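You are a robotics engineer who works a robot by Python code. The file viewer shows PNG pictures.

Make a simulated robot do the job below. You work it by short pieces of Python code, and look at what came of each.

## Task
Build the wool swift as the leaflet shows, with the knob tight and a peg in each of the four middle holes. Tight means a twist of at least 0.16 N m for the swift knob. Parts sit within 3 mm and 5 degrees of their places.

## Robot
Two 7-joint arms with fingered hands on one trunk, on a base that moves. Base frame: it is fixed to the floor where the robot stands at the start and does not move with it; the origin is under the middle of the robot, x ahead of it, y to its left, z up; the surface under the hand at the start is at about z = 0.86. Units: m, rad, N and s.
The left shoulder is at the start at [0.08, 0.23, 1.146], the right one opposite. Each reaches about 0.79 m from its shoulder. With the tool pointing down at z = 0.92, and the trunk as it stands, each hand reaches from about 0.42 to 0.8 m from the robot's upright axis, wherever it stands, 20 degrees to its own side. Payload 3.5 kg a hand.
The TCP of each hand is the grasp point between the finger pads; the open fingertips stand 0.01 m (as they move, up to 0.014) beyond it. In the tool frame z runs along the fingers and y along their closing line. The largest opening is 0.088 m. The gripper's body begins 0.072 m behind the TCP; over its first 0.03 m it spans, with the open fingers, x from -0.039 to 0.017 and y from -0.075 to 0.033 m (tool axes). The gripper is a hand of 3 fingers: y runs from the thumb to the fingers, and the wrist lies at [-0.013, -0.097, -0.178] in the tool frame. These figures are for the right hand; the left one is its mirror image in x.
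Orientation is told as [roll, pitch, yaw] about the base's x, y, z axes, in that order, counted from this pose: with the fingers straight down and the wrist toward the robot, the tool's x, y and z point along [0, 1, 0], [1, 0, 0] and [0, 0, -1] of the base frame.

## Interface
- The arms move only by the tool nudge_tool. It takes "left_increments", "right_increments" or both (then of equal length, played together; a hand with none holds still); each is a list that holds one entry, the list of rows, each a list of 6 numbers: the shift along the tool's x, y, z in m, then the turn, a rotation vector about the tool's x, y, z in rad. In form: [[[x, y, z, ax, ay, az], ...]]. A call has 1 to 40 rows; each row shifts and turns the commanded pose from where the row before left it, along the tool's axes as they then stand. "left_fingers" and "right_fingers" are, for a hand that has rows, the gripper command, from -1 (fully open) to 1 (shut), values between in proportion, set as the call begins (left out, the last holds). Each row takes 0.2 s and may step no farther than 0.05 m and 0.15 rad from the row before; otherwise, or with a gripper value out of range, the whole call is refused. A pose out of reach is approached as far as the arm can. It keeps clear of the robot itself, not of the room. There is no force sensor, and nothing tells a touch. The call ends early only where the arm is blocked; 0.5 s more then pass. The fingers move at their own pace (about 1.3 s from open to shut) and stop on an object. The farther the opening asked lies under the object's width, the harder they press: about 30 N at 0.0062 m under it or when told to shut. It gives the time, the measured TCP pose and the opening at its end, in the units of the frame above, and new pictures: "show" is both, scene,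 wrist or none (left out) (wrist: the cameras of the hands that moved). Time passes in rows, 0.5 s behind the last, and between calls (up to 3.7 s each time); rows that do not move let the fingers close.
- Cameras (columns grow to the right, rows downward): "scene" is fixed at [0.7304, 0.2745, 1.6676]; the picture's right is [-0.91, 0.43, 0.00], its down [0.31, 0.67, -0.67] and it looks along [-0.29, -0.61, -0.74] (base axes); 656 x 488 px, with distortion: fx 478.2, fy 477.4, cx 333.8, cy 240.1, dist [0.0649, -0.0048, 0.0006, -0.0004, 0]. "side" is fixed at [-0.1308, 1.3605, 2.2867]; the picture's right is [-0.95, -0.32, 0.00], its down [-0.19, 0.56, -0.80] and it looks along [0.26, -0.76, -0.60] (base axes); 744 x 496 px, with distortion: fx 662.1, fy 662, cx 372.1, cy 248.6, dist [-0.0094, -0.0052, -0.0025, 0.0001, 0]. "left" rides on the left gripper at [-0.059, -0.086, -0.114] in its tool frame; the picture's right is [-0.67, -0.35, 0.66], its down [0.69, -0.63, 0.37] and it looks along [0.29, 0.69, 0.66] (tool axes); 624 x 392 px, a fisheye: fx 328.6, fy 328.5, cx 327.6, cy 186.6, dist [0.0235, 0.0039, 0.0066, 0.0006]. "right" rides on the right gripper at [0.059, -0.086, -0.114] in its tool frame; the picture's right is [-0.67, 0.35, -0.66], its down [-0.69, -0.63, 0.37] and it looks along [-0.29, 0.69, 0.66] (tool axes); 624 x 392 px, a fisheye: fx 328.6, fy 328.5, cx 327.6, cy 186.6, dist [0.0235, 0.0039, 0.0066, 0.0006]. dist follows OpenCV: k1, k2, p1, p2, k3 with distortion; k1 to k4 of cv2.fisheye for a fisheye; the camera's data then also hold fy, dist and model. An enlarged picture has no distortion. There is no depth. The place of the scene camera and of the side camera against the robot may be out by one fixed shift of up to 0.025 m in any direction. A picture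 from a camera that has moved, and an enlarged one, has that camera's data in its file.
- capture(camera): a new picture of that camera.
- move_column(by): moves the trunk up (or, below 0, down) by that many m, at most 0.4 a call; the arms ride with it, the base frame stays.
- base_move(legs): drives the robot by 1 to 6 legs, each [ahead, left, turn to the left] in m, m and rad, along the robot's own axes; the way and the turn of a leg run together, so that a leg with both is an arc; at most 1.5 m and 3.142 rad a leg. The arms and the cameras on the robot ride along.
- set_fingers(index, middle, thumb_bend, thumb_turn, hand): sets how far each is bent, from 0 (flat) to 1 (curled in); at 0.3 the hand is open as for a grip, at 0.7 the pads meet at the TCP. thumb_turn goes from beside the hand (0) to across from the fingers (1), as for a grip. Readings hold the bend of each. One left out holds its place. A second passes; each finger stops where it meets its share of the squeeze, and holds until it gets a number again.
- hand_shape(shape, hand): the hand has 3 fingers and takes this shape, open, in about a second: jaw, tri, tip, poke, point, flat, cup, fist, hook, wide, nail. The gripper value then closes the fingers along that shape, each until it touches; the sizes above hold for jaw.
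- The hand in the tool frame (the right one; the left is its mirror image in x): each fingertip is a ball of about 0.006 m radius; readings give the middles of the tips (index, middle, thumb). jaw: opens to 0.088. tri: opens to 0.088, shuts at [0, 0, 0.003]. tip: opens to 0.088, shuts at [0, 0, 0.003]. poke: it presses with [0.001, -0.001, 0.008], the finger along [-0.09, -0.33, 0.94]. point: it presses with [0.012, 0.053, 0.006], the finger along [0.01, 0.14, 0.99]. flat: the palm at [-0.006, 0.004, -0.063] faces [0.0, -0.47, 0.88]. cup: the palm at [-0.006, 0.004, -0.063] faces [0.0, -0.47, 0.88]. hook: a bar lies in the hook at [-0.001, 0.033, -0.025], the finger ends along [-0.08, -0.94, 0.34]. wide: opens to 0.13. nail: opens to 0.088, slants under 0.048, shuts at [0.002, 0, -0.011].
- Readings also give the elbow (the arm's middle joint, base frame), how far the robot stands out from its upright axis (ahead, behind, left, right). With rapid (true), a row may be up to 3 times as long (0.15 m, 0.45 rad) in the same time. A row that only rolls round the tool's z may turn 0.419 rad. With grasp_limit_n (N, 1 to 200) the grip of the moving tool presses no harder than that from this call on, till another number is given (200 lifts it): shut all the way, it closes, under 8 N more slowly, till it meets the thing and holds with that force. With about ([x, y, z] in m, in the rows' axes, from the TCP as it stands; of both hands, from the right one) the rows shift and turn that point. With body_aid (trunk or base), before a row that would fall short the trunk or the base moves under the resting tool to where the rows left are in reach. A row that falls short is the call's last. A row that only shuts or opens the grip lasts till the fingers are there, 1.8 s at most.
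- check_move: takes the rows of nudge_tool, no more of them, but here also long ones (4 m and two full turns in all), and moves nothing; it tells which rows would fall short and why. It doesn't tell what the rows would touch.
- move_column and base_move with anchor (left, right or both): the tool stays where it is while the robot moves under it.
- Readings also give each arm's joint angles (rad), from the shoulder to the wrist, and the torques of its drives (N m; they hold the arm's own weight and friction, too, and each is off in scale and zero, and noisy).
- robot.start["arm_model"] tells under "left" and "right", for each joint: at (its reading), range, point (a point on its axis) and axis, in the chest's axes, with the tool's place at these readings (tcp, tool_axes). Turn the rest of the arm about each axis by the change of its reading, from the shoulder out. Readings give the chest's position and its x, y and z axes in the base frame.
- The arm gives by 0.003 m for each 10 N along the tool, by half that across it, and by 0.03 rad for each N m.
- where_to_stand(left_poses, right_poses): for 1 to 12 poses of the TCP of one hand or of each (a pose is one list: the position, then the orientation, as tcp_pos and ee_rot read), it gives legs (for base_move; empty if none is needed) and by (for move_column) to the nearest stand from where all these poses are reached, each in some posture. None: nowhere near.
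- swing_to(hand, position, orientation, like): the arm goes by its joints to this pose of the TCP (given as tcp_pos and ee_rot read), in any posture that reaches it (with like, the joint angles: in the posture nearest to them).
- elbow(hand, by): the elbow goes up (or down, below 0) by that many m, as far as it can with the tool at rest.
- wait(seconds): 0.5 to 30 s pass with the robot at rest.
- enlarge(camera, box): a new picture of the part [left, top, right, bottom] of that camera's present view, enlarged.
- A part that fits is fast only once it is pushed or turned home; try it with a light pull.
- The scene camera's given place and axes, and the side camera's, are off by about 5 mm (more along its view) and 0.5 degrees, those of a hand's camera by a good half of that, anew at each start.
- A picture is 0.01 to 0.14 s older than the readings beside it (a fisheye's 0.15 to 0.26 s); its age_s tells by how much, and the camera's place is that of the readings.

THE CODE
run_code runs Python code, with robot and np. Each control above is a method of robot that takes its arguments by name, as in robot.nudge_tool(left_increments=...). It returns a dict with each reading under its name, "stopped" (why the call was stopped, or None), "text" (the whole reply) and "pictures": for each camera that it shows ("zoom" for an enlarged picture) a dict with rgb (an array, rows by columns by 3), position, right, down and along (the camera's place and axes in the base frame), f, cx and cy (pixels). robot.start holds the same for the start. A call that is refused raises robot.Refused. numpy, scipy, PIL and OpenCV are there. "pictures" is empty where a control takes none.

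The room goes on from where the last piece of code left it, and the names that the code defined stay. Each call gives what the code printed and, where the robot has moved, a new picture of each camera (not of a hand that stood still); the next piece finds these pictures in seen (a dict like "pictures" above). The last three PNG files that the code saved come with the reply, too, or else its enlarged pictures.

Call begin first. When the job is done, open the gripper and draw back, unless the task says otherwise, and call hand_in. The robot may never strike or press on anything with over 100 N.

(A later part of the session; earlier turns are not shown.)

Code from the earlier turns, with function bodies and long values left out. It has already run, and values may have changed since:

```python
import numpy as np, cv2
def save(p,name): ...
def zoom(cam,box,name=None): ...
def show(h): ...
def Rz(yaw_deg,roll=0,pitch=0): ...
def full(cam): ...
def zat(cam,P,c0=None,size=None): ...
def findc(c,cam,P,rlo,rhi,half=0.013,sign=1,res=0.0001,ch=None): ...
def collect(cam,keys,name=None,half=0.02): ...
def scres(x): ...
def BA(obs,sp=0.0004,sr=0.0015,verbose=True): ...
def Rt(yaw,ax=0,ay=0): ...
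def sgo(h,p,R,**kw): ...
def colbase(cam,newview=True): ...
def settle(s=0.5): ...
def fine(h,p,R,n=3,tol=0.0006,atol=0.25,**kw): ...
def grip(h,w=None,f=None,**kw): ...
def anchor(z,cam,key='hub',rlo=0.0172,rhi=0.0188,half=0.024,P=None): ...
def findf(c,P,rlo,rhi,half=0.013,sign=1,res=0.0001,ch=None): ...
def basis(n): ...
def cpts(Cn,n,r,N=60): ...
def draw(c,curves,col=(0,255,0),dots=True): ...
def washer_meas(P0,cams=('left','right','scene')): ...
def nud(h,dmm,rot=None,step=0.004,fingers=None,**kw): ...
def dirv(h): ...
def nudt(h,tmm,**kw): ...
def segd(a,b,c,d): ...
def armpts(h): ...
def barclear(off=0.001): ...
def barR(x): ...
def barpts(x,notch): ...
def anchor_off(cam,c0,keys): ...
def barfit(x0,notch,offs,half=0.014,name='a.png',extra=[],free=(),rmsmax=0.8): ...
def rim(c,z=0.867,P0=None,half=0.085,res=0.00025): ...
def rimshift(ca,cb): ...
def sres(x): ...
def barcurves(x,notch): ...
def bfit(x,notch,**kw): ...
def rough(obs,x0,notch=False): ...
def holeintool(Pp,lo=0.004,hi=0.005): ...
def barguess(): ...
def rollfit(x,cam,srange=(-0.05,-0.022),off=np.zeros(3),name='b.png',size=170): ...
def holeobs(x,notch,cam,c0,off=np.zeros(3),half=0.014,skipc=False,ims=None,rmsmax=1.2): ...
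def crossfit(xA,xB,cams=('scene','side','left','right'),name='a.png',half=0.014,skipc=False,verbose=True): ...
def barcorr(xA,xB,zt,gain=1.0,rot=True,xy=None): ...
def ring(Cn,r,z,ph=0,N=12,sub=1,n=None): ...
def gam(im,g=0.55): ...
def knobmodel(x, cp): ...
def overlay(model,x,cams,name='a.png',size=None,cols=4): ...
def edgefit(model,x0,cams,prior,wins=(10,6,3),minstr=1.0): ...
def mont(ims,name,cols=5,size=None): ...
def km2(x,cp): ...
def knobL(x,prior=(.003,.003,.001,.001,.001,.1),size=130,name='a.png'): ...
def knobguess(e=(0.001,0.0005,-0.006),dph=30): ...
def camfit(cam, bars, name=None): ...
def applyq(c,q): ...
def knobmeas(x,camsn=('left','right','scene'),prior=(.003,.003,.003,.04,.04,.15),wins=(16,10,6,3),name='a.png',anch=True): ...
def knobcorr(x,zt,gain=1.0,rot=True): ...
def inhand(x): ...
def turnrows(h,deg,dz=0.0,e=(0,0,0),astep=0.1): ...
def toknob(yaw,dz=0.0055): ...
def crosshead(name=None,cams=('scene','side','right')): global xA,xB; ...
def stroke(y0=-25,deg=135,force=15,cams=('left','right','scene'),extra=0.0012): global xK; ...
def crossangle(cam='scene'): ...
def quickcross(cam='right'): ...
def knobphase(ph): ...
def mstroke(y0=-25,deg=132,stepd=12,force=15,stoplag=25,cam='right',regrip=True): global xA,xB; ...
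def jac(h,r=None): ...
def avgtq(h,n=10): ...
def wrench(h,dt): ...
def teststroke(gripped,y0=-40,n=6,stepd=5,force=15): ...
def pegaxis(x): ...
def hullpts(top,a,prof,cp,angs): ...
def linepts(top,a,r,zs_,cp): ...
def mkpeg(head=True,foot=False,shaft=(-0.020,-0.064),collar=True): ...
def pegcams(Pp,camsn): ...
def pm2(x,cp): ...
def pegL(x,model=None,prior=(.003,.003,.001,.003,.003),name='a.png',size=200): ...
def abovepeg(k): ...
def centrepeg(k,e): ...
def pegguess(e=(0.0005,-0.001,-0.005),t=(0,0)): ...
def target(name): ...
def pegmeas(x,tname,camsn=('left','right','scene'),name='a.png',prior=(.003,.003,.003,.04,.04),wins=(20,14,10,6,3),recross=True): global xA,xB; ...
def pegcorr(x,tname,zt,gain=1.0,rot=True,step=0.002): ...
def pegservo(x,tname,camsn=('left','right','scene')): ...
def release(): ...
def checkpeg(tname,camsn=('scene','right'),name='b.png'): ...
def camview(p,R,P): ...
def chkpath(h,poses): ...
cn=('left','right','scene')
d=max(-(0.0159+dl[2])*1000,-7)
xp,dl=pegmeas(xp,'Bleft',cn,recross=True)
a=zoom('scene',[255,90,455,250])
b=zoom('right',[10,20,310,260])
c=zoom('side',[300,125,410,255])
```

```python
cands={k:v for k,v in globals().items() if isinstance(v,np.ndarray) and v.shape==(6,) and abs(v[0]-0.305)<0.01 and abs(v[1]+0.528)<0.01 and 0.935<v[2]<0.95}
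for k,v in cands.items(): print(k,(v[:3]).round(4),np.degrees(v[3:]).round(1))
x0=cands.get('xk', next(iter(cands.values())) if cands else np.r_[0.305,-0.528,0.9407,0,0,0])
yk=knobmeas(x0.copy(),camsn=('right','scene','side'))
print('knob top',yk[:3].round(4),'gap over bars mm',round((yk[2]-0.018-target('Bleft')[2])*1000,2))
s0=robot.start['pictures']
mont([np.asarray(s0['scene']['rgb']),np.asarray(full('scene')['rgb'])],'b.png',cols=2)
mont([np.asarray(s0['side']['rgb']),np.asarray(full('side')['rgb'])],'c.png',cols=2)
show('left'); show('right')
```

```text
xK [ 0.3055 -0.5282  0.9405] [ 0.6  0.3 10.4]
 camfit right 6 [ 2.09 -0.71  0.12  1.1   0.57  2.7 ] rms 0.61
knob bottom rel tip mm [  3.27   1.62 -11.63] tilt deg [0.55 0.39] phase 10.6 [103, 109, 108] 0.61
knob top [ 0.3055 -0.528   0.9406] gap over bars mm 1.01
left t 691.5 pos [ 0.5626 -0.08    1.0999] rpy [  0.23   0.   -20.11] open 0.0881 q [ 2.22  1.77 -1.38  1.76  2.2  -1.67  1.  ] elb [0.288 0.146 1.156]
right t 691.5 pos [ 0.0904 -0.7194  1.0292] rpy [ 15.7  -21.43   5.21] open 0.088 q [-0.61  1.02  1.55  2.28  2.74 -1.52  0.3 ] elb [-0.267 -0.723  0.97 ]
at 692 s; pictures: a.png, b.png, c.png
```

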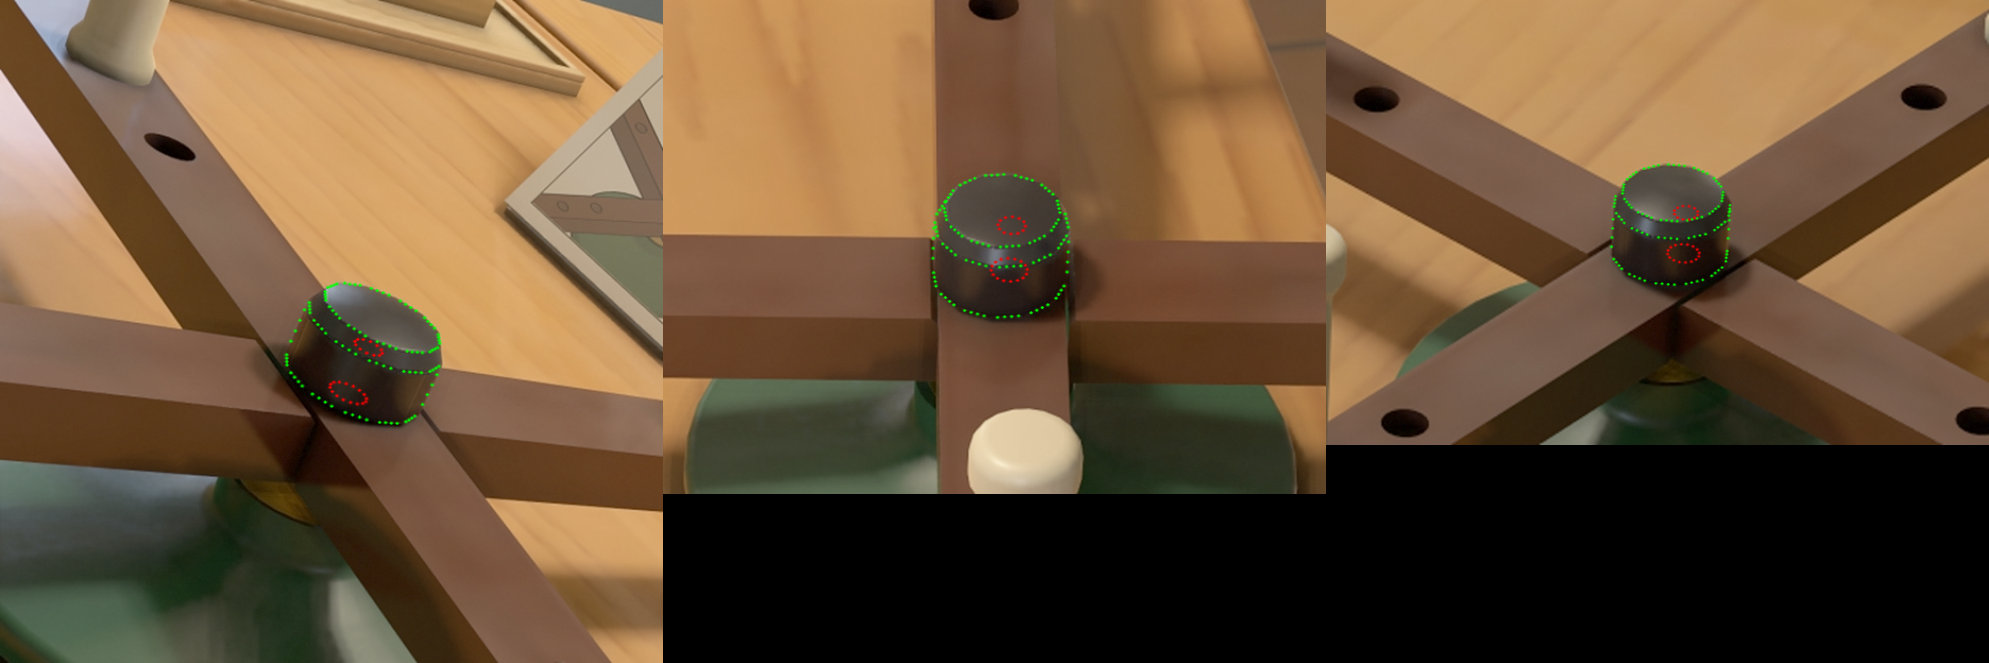

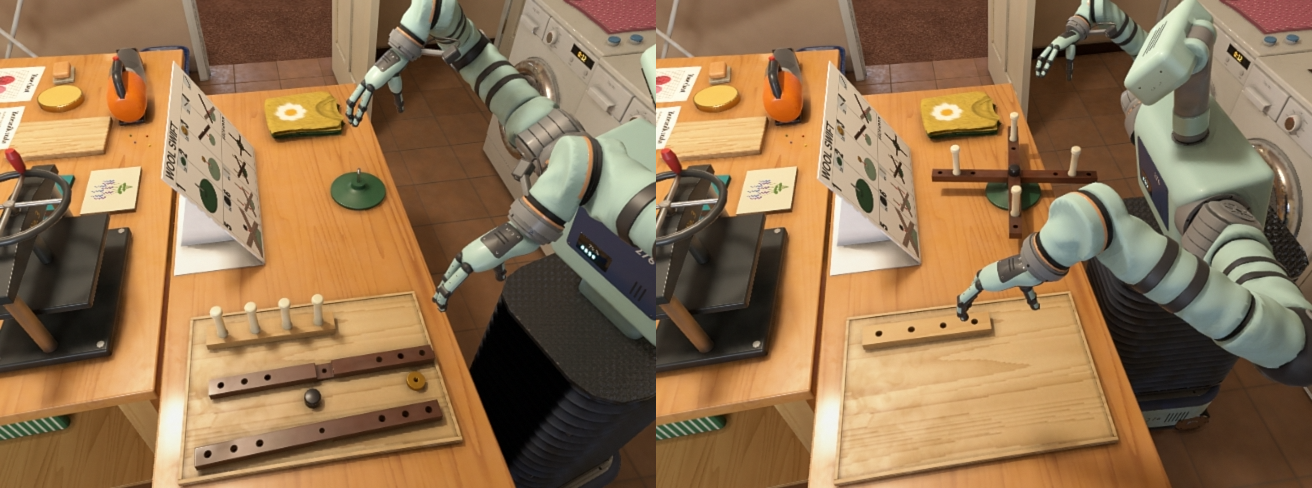

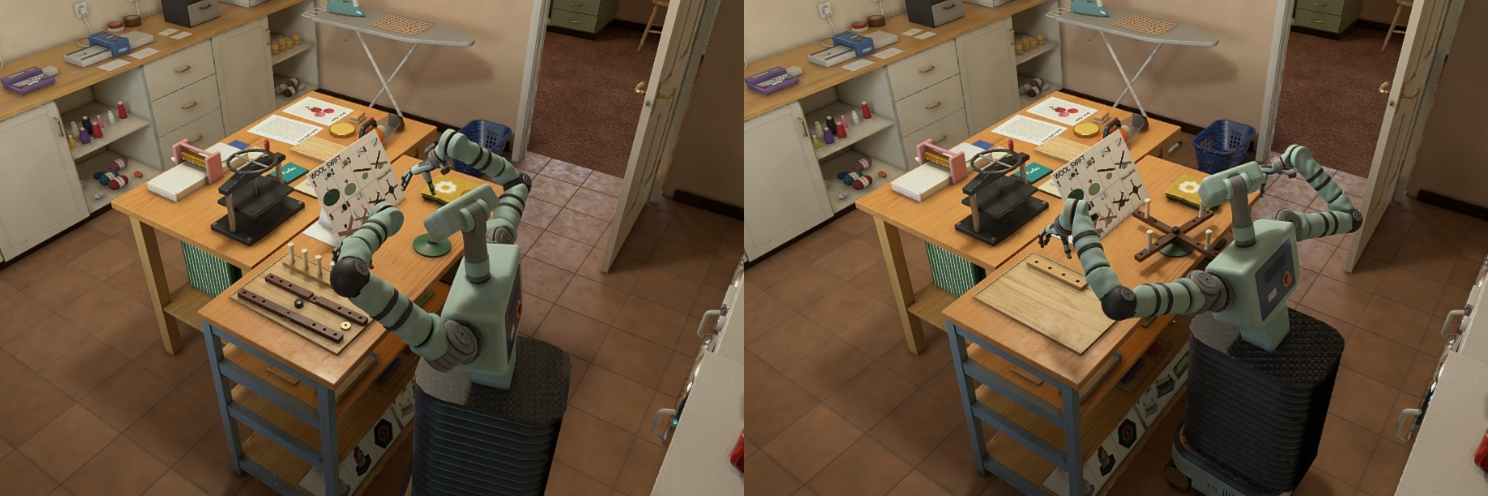

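```python
r=sgo('right',[0.09,-0.84,1.08],Rt(8,-5,5),step=0.02)
settle(3); crosshead(cams=('scene','side'))
for nme in ('Bright','Afar','Anear','Bleft'):
    checkpeg(nme,('scene','side'),name=None)
save(zoom('scene',[255,90,455,250]),'a.png')
```

```text
err mm,deg [-1.6 -1.   0.2] [ 0.24 -0.25  0.14]
right t 693.4 pos [ 0.0884 -0.841   1.0802] rpy [ 5.21 -5.27  7.91] open 0.088 q [-0.82  1.4   1.71  1.73  2.81 -1.92  0.25] elb [-0.217 -0.772  1.071]
A [  2.89   1.88 -12.6 ] [-25.89   0.13  -0.  ]  B top [  2.87   1.65 -12.79] [64.06 -0.04  0.  ] mouth [  2.87   1.65 -21.79] angle 89.95
Bright collar rel hole mm [-0.21 -0.08 -0.86] tilt [-0.11  0.12] [69, 58] 0.39
Afar collar rel hole mm [-0.72  0.07 -1.  ] tilt [-0.13  0.11] [69, 69] 0.07
Anear collar rel hole mm [-0.53 -0.91 -1.21] tilt [-0.25  0.14] [69, 69] 0.44
Bleft collar rel hole mm [ 0.5  -0.31 -1.19] tilt [-0.12  0.08] [69, 69] 0.37
at 696 s; pictures: scene, right, side, a.png
```

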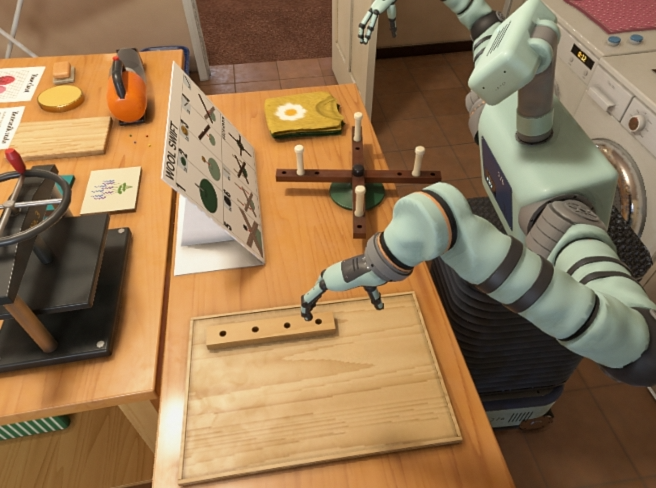

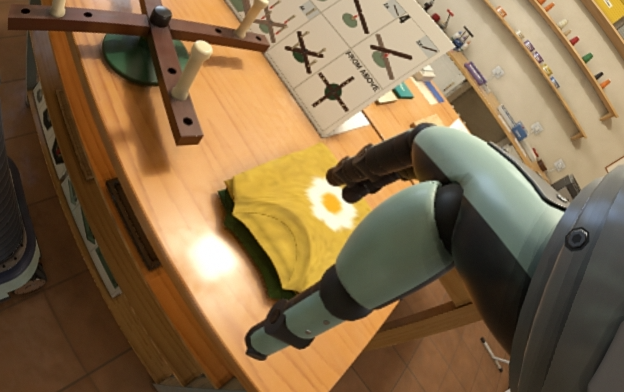

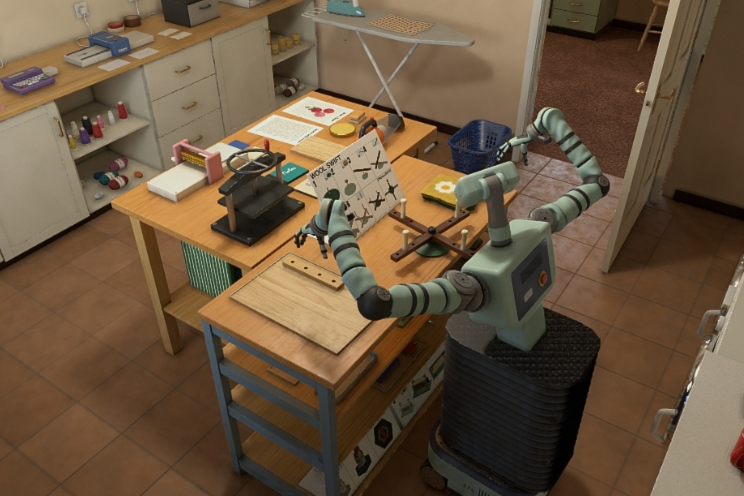

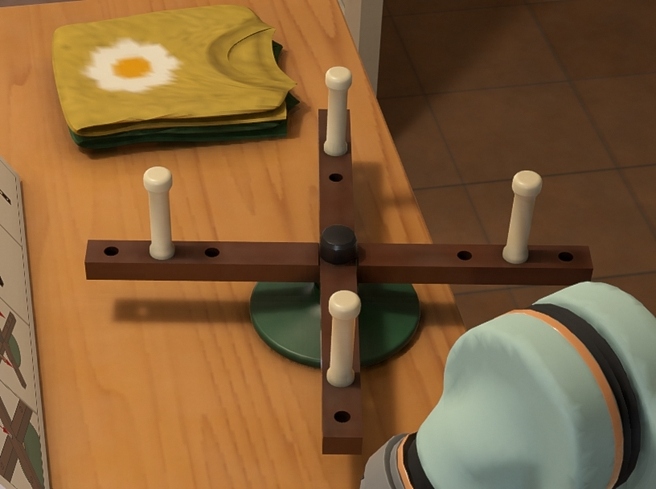

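Request:
hand_in()

```text
Handed in.
```

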